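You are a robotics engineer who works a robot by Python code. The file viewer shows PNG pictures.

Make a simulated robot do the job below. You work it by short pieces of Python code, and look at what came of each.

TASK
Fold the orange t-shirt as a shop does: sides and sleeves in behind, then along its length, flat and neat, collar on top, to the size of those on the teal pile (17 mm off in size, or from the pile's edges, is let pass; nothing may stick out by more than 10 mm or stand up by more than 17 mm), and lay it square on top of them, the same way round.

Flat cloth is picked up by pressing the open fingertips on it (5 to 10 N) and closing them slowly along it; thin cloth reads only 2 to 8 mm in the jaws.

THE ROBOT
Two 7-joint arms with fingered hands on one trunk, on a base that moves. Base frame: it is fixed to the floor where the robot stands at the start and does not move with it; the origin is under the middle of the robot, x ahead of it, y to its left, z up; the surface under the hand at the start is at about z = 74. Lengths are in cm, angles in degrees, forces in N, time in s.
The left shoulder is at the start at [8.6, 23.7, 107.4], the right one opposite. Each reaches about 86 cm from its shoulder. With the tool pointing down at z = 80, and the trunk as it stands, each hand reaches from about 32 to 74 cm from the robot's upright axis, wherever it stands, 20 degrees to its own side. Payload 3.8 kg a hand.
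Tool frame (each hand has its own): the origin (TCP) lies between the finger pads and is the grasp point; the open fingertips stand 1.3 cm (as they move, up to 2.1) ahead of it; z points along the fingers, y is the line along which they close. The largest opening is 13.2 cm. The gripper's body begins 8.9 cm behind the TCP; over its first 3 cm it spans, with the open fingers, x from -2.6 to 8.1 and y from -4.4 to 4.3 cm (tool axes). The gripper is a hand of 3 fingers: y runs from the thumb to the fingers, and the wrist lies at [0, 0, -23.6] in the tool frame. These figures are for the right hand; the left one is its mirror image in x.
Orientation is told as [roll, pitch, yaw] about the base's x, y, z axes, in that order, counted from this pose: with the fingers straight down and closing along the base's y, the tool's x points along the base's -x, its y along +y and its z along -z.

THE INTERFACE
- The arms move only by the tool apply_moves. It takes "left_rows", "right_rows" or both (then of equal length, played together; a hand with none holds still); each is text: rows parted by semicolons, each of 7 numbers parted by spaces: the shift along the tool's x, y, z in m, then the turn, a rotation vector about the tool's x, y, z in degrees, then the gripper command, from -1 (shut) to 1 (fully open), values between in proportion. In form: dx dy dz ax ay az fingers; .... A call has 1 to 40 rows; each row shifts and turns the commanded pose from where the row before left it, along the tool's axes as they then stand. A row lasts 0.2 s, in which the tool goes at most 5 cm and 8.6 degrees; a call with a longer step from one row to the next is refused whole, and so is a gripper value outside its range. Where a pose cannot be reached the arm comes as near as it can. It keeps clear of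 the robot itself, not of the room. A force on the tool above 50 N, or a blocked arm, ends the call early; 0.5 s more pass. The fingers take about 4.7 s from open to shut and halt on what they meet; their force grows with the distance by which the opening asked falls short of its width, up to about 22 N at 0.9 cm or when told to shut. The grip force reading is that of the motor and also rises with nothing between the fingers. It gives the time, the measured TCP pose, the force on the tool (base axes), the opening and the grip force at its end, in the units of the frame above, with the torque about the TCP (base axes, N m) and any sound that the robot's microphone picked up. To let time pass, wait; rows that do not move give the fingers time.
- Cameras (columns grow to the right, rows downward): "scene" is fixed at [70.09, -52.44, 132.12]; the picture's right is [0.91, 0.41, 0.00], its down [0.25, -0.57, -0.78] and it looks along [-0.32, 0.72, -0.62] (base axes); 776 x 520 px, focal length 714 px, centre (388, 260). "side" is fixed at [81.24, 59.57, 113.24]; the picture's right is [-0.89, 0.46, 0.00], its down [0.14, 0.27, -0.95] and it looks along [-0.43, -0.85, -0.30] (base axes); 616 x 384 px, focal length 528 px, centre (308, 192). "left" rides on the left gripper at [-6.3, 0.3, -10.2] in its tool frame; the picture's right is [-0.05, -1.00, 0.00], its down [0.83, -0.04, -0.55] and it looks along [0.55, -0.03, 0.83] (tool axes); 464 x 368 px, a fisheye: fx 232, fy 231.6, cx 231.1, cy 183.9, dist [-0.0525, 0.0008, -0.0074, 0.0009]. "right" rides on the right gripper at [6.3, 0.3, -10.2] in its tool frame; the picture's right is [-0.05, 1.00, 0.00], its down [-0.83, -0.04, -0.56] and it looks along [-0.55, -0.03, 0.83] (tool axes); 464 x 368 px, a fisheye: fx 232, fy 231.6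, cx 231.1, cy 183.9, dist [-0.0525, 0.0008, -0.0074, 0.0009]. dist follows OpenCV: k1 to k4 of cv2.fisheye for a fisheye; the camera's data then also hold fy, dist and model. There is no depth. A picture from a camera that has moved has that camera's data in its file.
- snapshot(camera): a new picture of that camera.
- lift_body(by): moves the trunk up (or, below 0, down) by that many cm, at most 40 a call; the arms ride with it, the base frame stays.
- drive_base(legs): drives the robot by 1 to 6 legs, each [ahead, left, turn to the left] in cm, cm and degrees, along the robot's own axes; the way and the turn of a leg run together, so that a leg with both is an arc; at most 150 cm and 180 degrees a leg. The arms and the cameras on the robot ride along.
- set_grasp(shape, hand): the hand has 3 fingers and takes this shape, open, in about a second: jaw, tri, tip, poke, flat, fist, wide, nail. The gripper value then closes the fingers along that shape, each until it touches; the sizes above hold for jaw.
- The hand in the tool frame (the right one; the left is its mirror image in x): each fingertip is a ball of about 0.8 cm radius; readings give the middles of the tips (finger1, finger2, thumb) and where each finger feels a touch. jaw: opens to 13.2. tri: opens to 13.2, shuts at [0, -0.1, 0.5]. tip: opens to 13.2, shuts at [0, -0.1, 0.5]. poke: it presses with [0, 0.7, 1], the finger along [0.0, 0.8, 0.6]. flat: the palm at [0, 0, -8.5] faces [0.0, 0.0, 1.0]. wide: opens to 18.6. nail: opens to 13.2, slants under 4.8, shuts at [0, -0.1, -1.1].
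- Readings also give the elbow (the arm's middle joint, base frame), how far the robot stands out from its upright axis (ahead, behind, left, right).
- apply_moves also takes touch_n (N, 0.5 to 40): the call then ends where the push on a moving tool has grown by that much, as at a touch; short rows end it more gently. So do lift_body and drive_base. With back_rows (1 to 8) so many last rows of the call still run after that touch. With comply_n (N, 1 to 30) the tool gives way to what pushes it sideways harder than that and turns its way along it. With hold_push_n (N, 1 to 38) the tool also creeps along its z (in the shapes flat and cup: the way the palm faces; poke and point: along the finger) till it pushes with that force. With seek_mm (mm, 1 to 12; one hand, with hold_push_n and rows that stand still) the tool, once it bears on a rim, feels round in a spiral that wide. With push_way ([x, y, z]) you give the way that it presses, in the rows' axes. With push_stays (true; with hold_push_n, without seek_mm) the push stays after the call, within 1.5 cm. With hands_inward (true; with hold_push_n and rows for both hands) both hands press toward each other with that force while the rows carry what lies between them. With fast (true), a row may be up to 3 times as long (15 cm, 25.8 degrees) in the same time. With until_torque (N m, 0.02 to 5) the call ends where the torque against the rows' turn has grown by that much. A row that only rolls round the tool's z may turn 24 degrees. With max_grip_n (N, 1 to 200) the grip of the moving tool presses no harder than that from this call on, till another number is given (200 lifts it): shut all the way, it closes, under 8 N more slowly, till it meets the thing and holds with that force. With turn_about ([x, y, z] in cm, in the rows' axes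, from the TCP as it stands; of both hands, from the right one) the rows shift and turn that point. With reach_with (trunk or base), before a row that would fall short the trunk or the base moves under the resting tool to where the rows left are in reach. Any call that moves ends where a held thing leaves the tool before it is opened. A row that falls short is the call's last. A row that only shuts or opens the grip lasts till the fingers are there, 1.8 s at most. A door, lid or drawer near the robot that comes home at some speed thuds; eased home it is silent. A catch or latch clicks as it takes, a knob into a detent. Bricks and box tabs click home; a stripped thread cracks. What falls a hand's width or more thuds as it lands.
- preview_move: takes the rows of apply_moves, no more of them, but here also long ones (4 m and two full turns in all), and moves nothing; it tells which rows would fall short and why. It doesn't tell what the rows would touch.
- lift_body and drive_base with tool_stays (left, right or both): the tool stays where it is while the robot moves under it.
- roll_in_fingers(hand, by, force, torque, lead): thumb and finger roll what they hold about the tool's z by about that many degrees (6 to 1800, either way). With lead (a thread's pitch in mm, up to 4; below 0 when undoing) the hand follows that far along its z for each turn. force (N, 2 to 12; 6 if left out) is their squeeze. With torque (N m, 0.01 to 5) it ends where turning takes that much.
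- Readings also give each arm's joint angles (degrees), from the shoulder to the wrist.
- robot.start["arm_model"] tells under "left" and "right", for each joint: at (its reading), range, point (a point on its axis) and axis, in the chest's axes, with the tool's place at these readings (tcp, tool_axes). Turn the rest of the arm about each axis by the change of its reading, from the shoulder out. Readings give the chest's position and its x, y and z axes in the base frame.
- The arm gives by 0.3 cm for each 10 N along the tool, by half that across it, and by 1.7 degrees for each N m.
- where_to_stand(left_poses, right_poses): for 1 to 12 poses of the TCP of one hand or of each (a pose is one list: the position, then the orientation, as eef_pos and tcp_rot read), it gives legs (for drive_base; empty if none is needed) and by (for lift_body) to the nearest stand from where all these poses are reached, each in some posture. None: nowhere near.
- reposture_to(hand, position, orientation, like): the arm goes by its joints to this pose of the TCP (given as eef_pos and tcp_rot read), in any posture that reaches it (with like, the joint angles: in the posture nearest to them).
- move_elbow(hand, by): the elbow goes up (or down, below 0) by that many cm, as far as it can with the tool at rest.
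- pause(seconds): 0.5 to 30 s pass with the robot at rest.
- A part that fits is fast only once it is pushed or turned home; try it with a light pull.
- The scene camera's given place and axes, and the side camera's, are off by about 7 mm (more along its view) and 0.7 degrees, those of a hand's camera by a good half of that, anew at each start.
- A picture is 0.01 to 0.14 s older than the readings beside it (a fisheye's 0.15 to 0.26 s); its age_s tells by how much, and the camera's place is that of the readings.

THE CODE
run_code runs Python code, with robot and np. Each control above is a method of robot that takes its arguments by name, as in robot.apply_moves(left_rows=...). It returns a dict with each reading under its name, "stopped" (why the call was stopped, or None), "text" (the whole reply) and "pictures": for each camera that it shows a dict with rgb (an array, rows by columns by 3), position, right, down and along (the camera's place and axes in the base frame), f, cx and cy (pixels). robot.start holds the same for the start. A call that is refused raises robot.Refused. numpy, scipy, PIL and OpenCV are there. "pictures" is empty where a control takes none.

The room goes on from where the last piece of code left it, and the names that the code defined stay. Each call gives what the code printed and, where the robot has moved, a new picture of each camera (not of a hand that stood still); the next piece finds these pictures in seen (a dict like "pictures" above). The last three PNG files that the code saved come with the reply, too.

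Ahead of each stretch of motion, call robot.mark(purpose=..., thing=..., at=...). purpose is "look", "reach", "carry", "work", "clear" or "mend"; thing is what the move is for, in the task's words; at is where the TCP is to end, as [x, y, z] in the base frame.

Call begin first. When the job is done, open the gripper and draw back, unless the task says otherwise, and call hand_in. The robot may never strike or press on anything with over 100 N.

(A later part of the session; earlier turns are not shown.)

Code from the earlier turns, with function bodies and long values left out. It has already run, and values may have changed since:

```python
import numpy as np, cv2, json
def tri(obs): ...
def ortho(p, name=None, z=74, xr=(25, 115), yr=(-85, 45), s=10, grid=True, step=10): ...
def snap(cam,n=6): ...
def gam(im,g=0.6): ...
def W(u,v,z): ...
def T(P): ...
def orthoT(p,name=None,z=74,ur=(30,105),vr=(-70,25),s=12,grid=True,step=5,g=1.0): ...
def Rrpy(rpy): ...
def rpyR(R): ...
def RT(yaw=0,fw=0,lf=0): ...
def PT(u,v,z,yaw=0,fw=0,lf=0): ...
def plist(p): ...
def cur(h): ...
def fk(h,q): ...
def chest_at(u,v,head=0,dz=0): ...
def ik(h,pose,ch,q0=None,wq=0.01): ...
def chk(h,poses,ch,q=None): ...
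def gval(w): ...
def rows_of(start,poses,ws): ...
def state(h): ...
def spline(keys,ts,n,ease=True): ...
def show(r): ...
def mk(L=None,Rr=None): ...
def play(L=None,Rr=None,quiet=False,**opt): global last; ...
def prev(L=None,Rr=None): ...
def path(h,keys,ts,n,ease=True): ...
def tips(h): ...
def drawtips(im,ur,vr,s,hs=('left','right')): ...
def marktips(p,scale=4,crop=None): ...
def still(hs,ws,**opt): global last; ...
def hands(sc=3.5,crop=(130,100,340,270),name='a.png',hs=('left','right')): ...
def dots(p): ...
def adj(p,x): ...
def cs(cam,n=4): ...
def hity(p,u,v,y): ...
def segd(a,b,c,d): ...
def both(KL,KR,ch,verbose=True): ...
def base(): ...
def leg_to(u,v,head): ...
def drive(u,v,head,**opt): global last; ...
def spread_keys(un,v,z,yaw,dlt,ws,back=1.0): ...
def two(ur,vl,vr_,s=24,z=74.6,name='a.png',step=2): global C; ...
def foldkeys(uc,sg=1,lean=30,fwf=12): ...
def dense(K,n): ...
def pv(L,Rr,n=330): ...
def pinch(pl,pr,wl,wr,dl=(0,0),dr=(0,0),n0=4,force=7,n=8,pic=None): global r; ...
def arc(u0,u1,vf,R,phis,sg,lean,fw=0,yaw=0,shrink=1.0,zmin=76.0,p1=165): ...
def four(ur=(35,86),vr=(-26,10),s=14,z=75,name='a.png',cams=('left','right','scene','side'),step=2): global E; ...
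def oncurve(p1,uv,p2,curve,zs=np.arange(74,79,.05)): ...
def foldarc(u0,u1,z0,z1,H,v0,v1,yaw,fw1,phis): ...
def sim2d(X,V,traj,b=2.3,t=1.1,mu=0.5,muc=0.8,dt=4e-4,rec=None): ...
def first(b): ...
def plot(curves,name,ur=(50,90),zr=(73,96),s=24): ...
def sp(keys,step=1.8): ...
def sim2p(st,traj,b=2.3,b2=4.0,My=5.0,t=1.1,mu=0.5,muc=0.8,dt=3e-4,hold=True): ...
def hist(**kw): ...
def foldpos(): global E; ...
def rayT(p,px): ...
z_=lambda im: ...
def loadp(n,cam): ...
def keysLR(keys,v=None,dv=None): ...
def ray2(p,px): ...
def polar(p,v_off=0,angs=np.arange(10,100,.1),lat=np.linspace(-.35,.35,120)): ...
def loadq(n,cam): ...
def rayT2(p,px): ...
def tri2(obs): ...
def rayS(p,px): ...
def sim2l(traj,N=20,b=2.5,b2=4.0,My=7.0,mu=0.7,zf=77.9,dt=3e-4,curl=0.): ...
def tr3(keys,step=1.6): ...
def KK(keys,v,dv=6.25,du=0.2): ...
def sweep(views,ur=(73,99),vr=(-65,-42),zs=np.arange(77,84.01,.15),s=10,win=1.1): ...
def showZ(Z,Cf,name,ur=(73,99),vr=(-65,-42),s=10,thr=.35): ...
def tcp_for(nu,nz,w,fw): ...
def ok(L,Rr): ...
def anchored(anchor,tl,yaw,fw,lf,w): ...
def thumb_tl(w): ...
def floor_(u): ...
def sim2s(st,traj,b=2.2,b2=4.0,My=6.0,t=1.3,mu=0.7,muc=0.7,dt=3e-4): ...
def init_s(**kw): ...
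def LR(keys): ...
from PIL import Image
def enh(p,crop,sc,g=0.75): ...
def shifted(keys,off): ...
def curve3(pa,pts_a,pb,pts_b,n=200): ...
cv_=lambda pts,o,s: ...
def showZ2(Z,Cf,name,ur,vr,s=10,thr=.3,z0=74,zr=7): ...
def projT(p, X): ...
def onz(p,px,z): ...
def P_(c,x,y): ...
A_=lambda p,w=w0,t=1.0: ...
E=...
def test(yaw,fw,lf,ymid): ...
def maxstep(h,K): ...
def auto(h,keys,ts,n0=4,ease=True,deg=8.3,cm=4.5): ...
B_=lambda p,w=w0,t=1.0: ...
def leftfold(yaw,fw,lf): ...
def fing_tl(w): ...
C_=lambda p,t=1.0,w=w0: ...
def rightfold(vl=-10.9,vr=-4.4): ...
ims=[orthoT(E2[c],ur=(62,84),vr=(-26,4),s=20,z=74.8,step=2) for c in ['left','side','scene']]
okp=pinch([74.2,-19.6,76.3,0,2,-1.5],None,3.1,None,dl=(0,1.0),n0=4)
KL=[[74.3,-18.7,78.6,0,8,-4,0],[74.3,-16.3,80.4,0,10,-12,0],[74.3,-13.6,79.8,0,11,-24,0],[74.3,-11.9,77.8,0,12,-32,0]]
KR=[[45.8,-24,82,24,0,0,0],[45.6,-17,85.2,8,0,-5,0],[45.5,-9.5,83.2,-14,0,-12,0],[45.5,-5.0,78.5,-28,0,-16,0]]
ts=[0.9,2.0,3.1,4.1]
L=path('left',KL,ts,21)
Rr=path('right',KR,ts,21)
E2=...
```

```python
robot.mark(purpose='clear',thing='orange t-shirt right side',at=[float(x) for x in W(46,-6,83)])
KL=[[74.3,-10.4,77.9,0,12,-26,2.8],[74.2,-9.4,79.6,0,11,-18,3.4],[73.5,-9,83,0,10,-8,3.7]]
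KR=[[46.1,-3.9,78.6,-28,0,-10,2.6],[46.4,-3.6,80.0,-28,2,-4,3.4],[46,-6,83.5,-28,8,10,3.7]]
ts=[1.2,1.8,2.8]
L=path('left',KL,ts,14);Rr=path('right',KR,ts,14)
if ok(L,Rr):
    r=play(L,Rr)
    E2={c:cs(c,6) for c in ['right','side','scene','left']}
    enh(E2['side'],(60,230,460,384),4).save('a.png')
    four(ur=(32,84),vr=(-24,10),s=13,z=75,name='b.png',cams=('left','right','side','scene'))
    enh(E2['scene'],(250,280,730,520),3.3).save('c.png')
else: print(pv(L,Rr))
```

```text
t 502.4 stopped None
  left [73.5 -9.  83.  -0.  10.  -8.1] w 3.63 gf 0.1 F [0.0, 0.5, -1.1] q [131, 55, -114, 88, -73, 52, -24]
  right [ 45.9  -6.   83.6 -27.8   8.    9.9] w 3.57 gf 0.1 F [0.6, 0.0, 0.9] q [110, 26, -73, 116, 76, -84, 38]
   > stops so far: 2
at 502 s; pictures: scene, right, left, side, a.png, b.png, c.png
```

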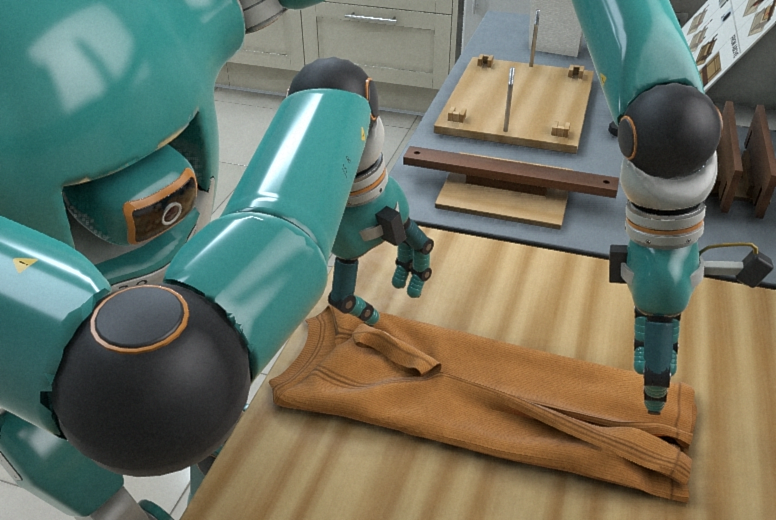

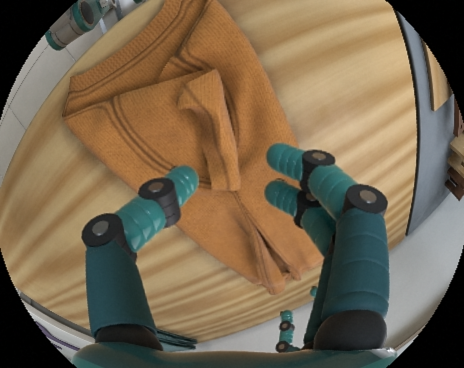

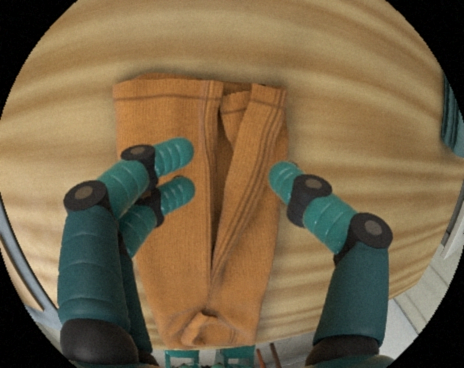

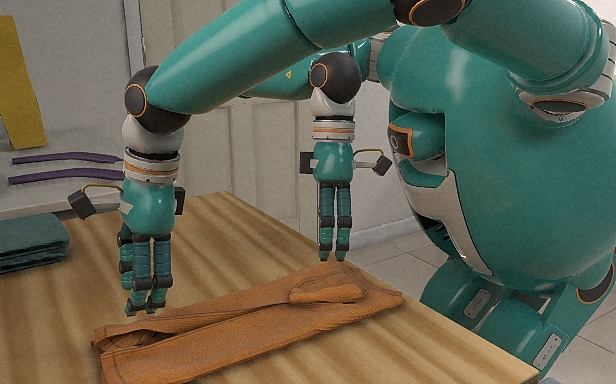

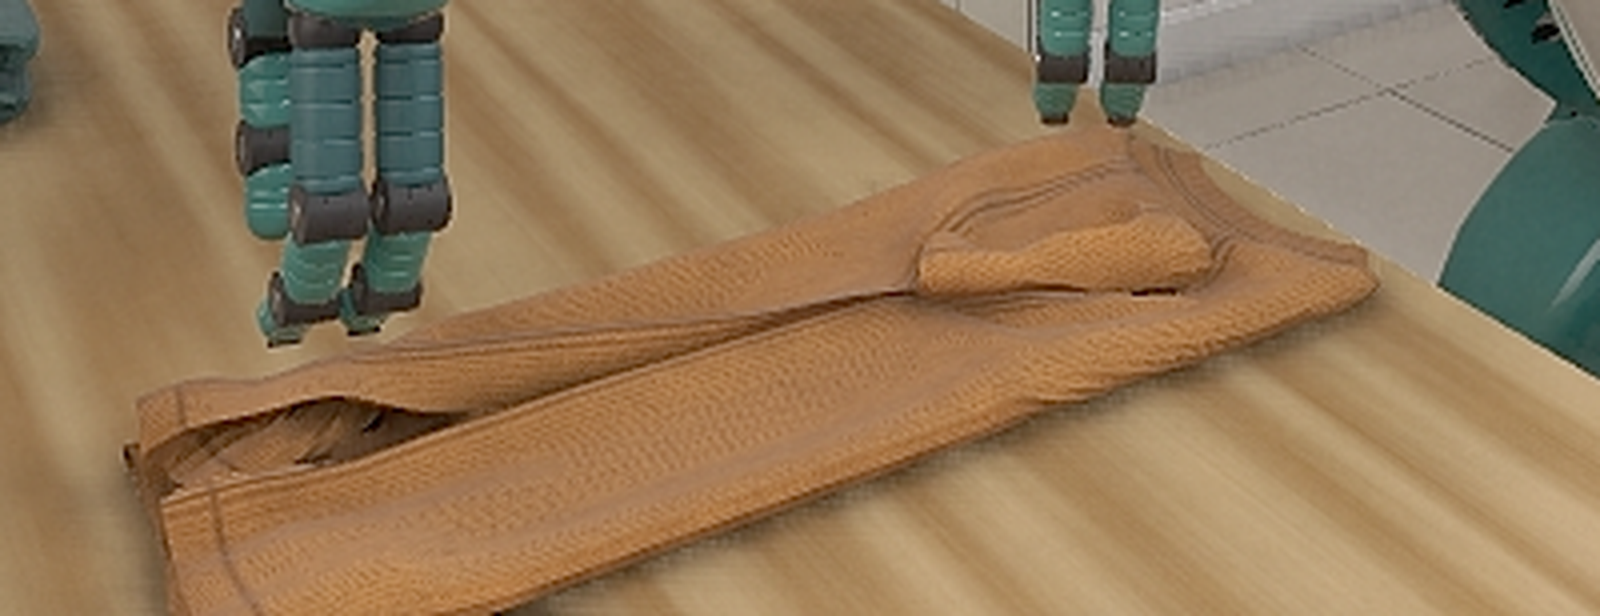

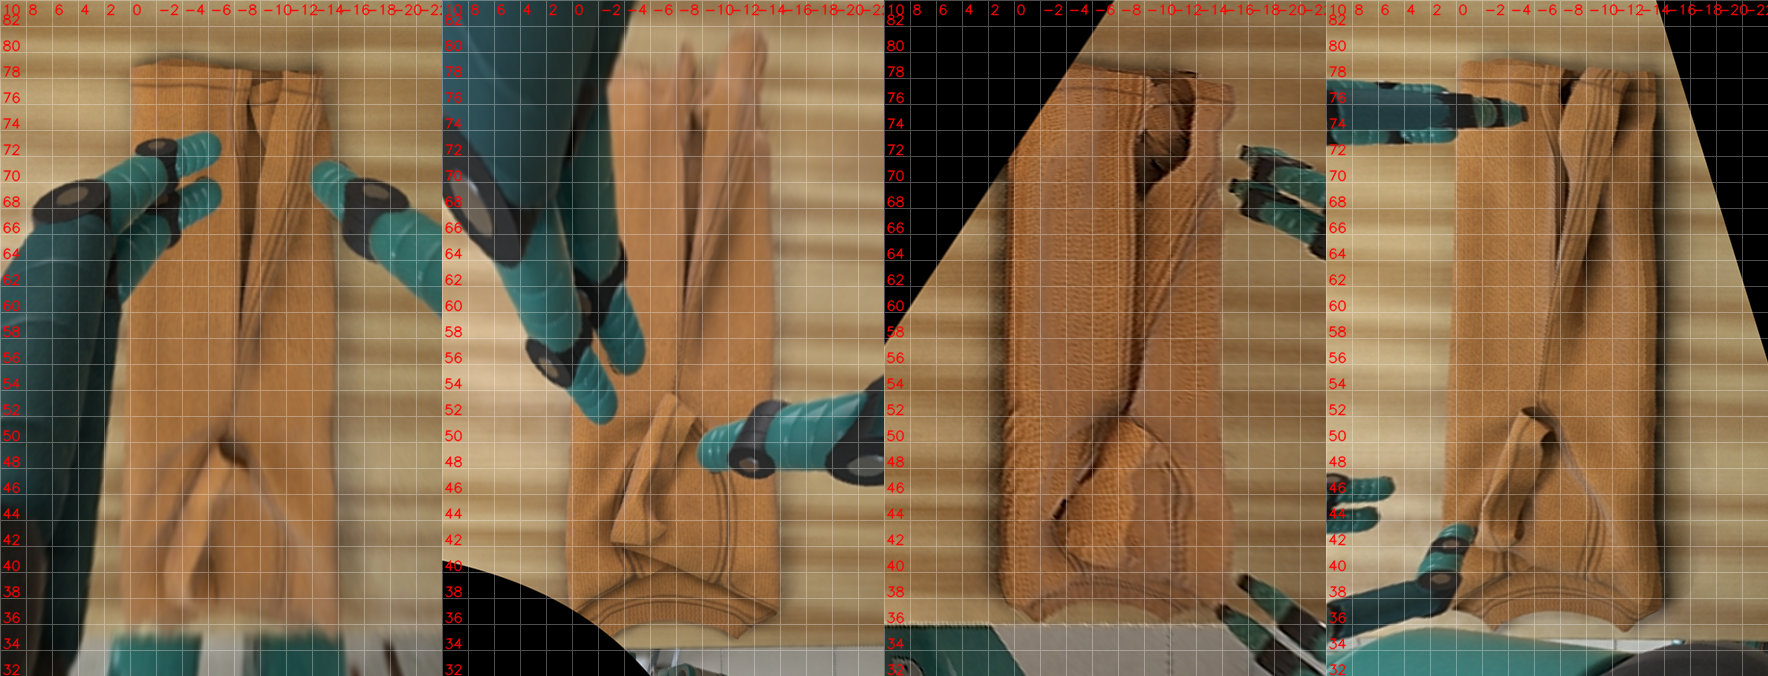

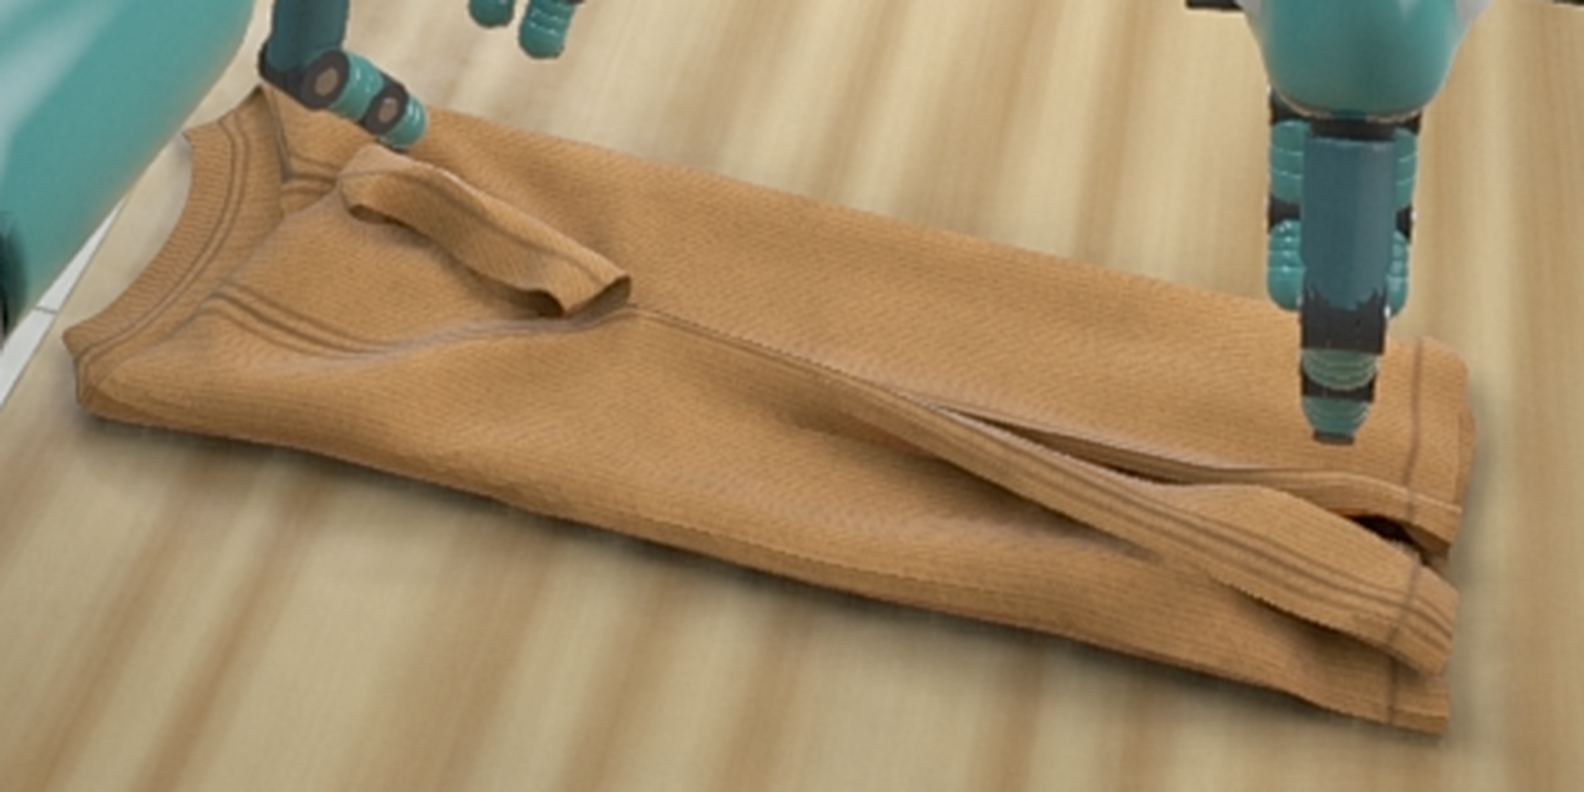

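```python
w0=3.7
Dr=lambda p: anchored(p,thumb_tl(w0),-22,10,26,w0)
Dl=lambda p: anchored(p,thumb_tl(w0),8,10,20,w0)
KR=[Dr([45.6,-9.8,79.2]),Dr([45.9,-9.0,76.45]),Dr([47.5,-4.7,76.3]),Dr([48.9,-1.2,76.4]),Dr([49.4,-0.2,78.8])]
Rr=path('right',KR,[1.2,1.9,2.9,3.7,4.3],22)
if ok(None,Rr):
    robot.mark(purpose='mend',thing='orange t-shirt right sleeve',at=[float(x) for x in W(50,1.5,79)])
    r=play(None,Rr)
    E2={c:cs(c,6) for c in ['right','side','scene','left']}
    enh(E2['side'],(60,230,460,384),4).save('a.png')
    enh(E2['scene'],(250,280,730,520),3.3).save('c.png')
    ra=cv_([(1440,675),(1330,632),(1220,580),(1130,535),(1000,475),(880,415)],(250,280),3.3)
else: print(pv(None,Rr))
```

```text
t 507.2 stopped None
  left [73.5 -9.  83.  -0.  10.  -8.1] w 3.63 gf 0.1 F [0.0, 0.5, -1.1] q [130, 55, -114, 88, -73, 52, -24]
  right [ 50.3   1.8  80.3 -22.4  10.2  25.9] w 3.57 gf 0.1 F [0.6, 0.4, 1.0] q [101, 21, -73, 106, 65, -69, 26]
   > stops so far: 2
at 507 s; pictures: scene, right, side, a.png, c.png
```

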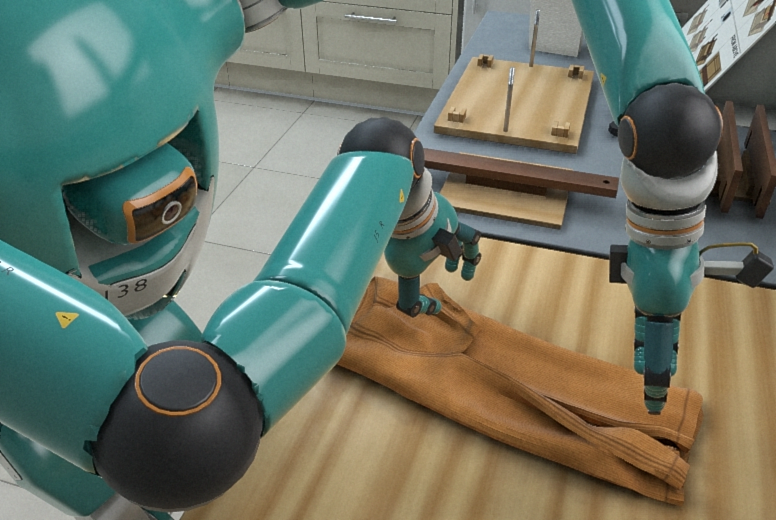

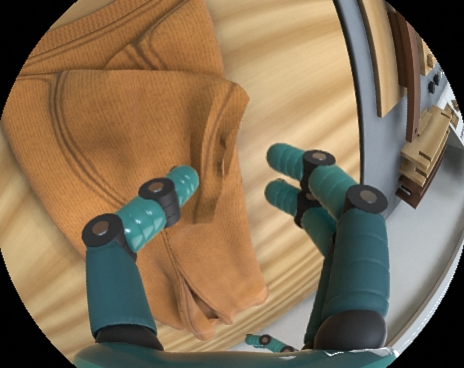

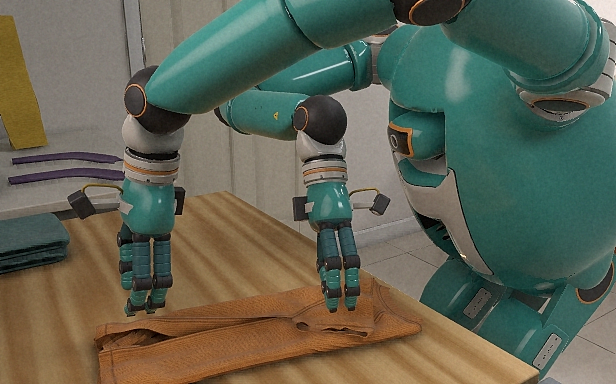

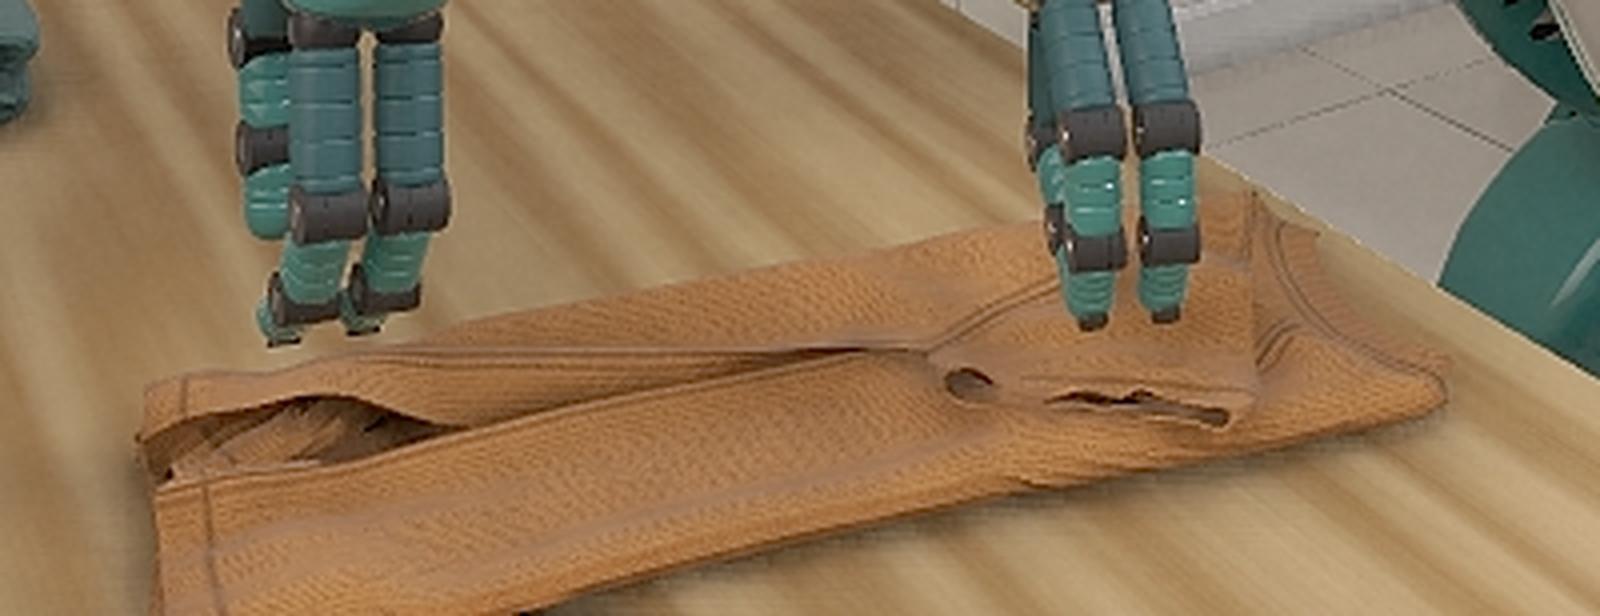

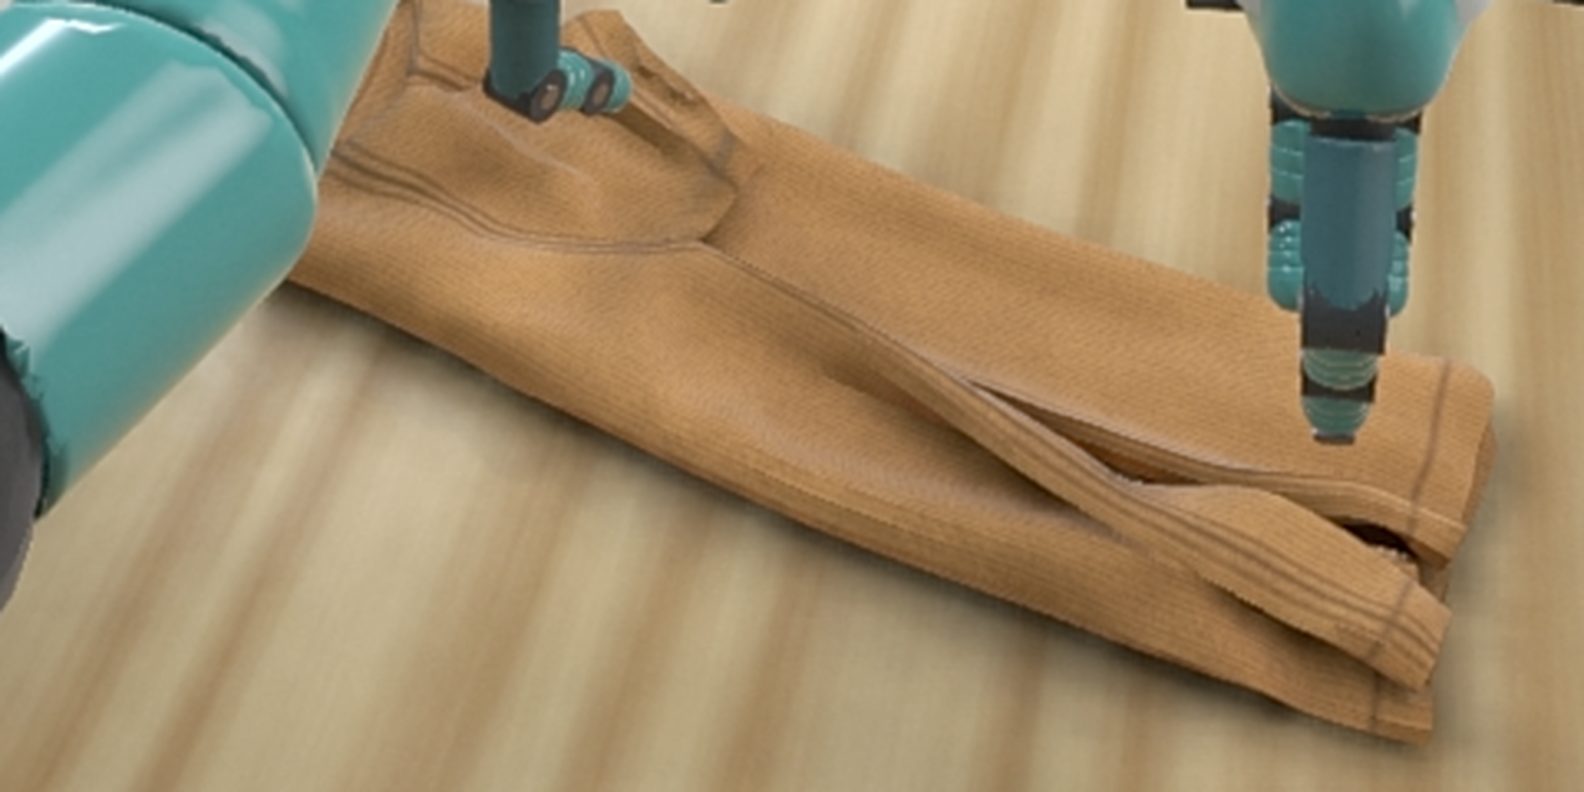

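```python
four(ur=(32,84),vr=(-20,12),s=14,z=75,name='b.png',cams=('left','right','side','scene'))
enh(E['right'],(0,0,330,368),3).save('a.png')
```

```text
at 507 s; pictures: b.png, a.png
```

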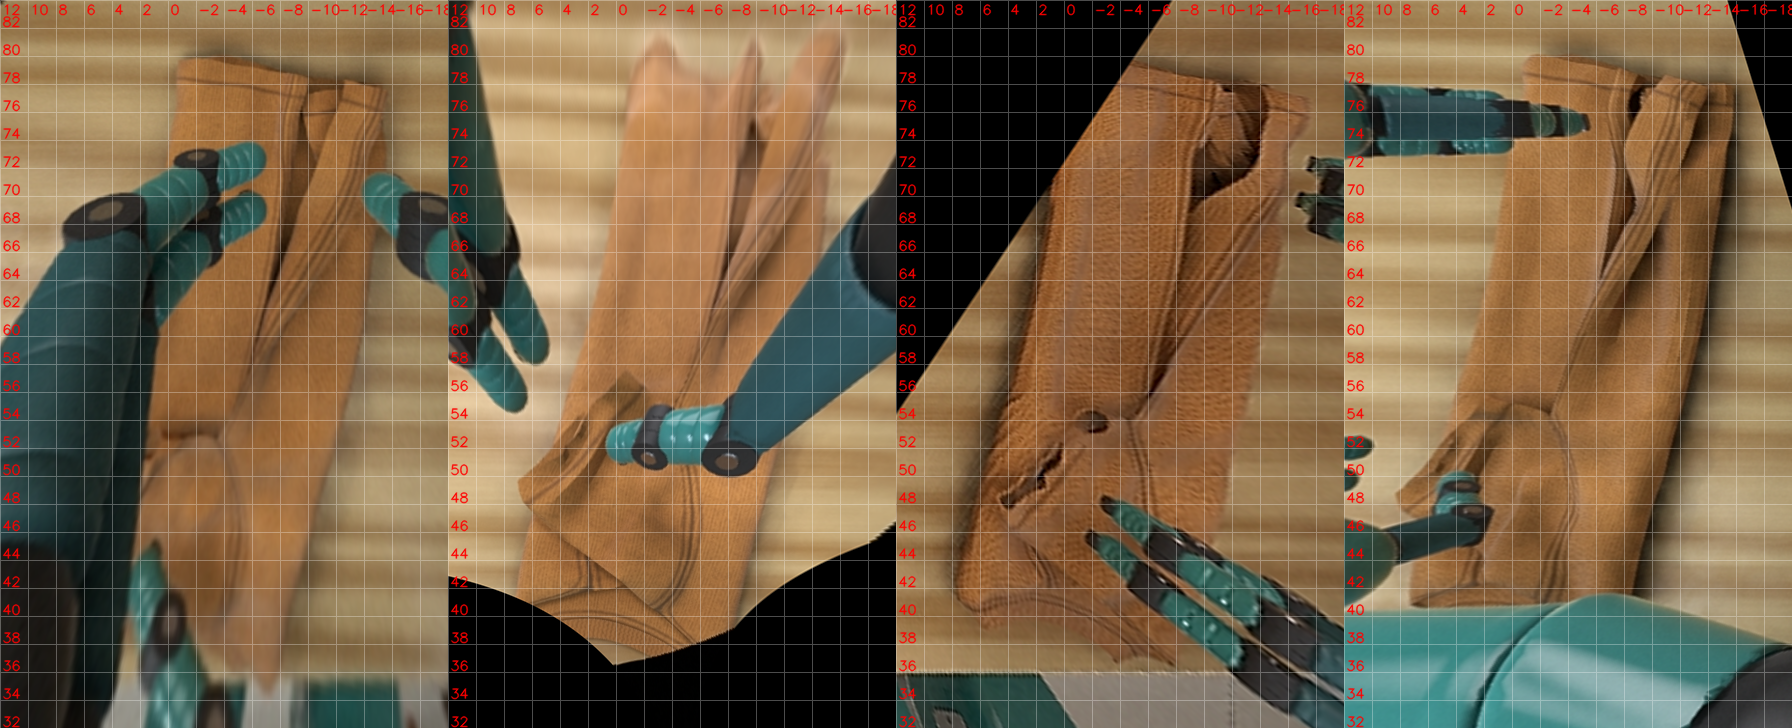

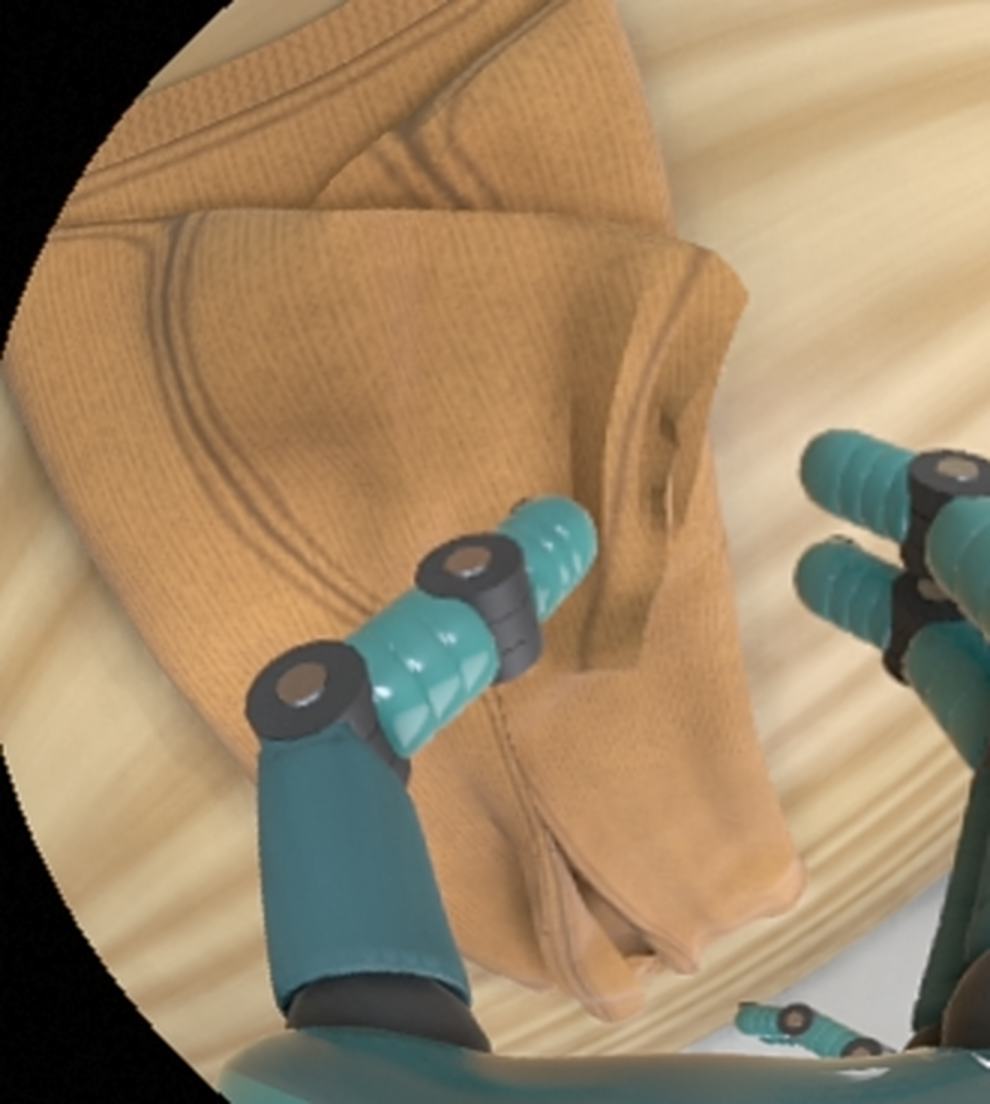

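```python
PH=-11.3
SO=np.array([36.9,0.2])
def SF(s,t):
    a=np.radians(PH); return [SO[0]+s*np.cos(a)-t*np.sin(a),SO[1]+s*np.sin(a)+t*np.cos(a)]
def orthoS(p,sr=(-3,47),tr=(-11,11),sc=20,z=75,step=2):
    a=np.radians(PH)
    big=orthoT(p,ur=(20,100),vr=(-30,22),s=sc,z=z,grid=False)
    ss=sr[1]-(np.arange(int((sr[1]-sr[0])*sc))+.5)/sc; tt=tr[1]-(np.arange(int((tr[1]-tr[0])*sc))+.5)/sc
    Sg,Tg=np.meshgrid(ss,tt,indexing='ij'); U=SO[0]+Sg*np.cos(a)-Tg*np.sin(a); V=SO[1]+Sg*np.sin(a)+Tg*np.cos(a)
    im=cv2.remap(big,((22-V)*sc-.5).astype(np.float32),((100-U)*sc-.5).astype(np.float32),cv2.INTER_LINEAR)
    ov=im.copy()
    for s_ in range(int(np.ceil(sr[0]/step)*step),int(sr[1])+1,step):
        y=int((sr[1]-s_)*sc); cv2.line(ov,(0,y),(im.shape[1],y),(255,255,255),1)
    for t_ in range(int(np.ceil(tr[0]/step)*step),int(tr[1])+1,step):
        x=int((tr[1]-t_)*sc); cv2.line(ov,(x,0),(x,im.shape[0]),(255,255,255),1)
    im=cv2.addWeighted(ov,.25,im,.75,0)
    for s_ in range(int(np.ceil(sr[0]/step)*step),int(sr[1])+1,step): cv2.putText(im,str(s_),(1,int((sr[1]-s_)*sc)+4),0,.4,(255,0,0),1,cv2.LINE_AA)
    for t_ in range(int(np.ceil(tr[0]/step)*step),int(tr[1])+1,step): cv2.putText(im,str(t_),(int((tr[1]-t_)*sc)-6,11),0,.4,(255,0,0),1,cv2.LINE_AA)
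    return im
def lookS(cams=('left','right','side','scene'),name='b.png',**k):
    global E
    E={c:cs(c,4) for c in cams}
    Image.fromarray(np.hstack([orthoS(E[c],**k) for c in cams])).save(name)
Dl=lambda p: anchored(p,thumb_tl(3.7),-40,17,15,3.7)
KR=[SF(10.5,0)+[81.5,PH,2,8,10],SF(9.5,0)+[79.5,PH,0,0,12.6]]
KL=[[69,-8,83,-20,13,4,3.7],Dl(SF(25,-4.2)+[80])]
L=path('left',KL,[1,2],14);Rr=path('right',KR,[1,2],14)
if ok(L,Rr):
    robot.mark(purpose='mend',thing='orange t-shirt right side',at=[float(x) for x in W(78,-8,78)])
    r=play(L,Rr); lookS(sc=18)
    print(tips('right'))
else: print(pv(L,Rr))
```

```text
t 510.5 stopped None
  left [ 62.   -7.   81.4 -39.9  17.   15.1] w 3.63 gf 0.0 F [0.3, 0.3, -0.8] q [140, 43, -123, 110, -89, 66, -28]
  right [ 46.2  -1.6  79.5 -11.   -0.2   0.2] w 12.6 gf 0.0 F [0.7, 0.0, 1.1] q [112, 12, -78, 95, 84, -88, 15]
   > stops so far: 2
[[46.37  5.67 79.03]
 [48.74  5.15 78.97]
 [44.95 -8.71 79.09]]
at 510 s; pictures: scene, right, left, side, b.png
```

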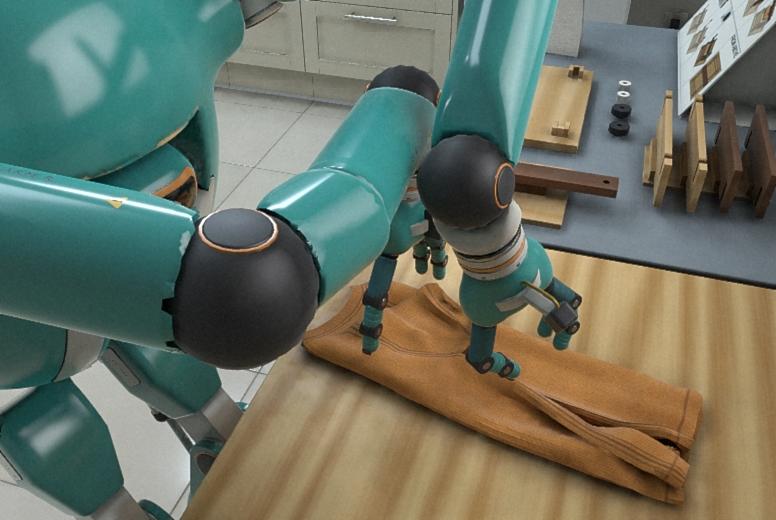

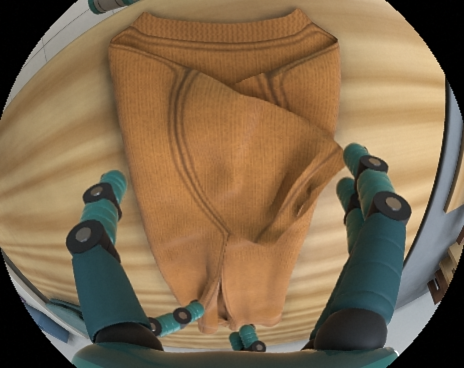

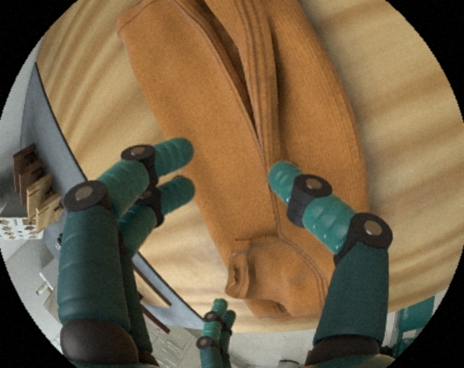

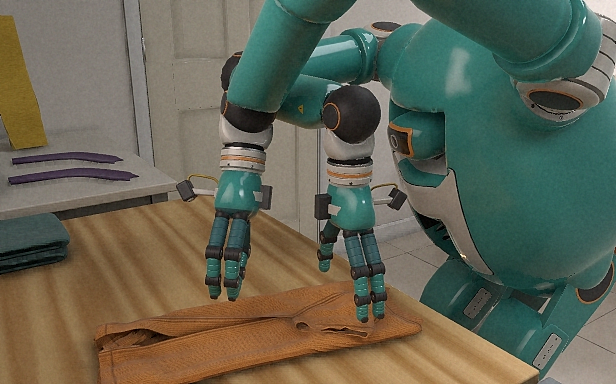

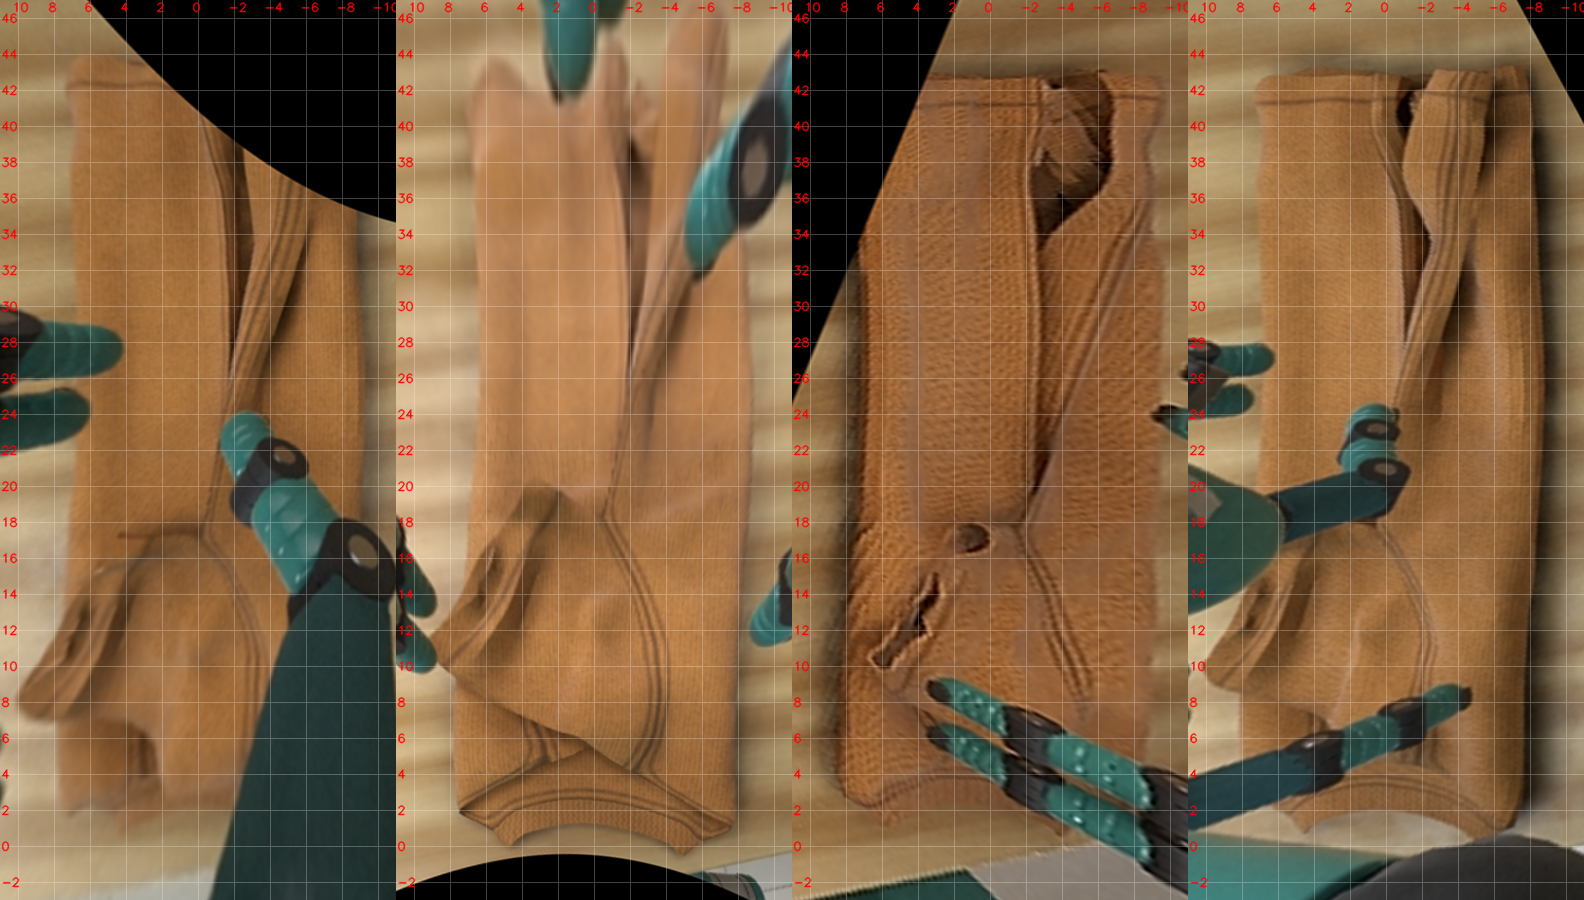

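```python
Rr=path('right',[SF(5,0.75)+[76.6,PH,0,0,10.3]],[1],6)
r=play(None,Rr,quiet=True)
r=still(['right'],[10.3]*7,hold_push_n=8,push_stays=True)
KL=[Dl(SF(23.3,-4.4)+[77.6]),Dl(SF(24.2,-4.2)+[76.3]),Dl(SF(27.5,-3.5)+[76.2]),Dl(SF(32,-2.8)+[76.4]),Dl(SF(37,-2.3)+[76.6]),Dl(SF(42,-1.8)+[76.6]),Dl(SF(44.5,-1.4)+[78.3])]
L=path('left',KL,[0.7,1.2,1.9,2.7,3.5,4.3,4.9],25)
if ok(L,None):
    r=play(L,None); lookS(sc=18)
    enh(E['scene'],(280,260,760,520),3.3).save('c.png')
else: print(pv(L,None))
```

```text
t 513.9 stopped None
  left [ 62.   -7.   81.4 -39.8  17.   15.1] w 3.63 gf 0.0 F [0.0, 0.6, -0.7] q [140, 43, -123, 110, -89, 66, -28]
  right [ 41.9  -0.   75.9 -11.4   0.3   0.5] w 8.19 gf 0.2 F [0.0, 0.0, 7.5] q [109, 8, -82, 99, 79, -86, 23]
   > stops so far: 2
t 519.2 stopped None
  left [ 81.7  -8.1  79.7 -40.4  16.9  15. ] w 3.57 gf 0.1 F [0.0, 0.6, -0.6] q [124, 33, -117, 55, -81, 68, -70]
  right [ 41.9  -0.1  75.9 -11.4   0.3   0.5] w 8.19 gf 0.5 F [-0.1, 0.0, 7.4] q [109, 8, -82, 99, 79, -86, 23]
   > stops so far: 2
at 519 s; pictures: scene, right, left, side, b.png, c.png
```

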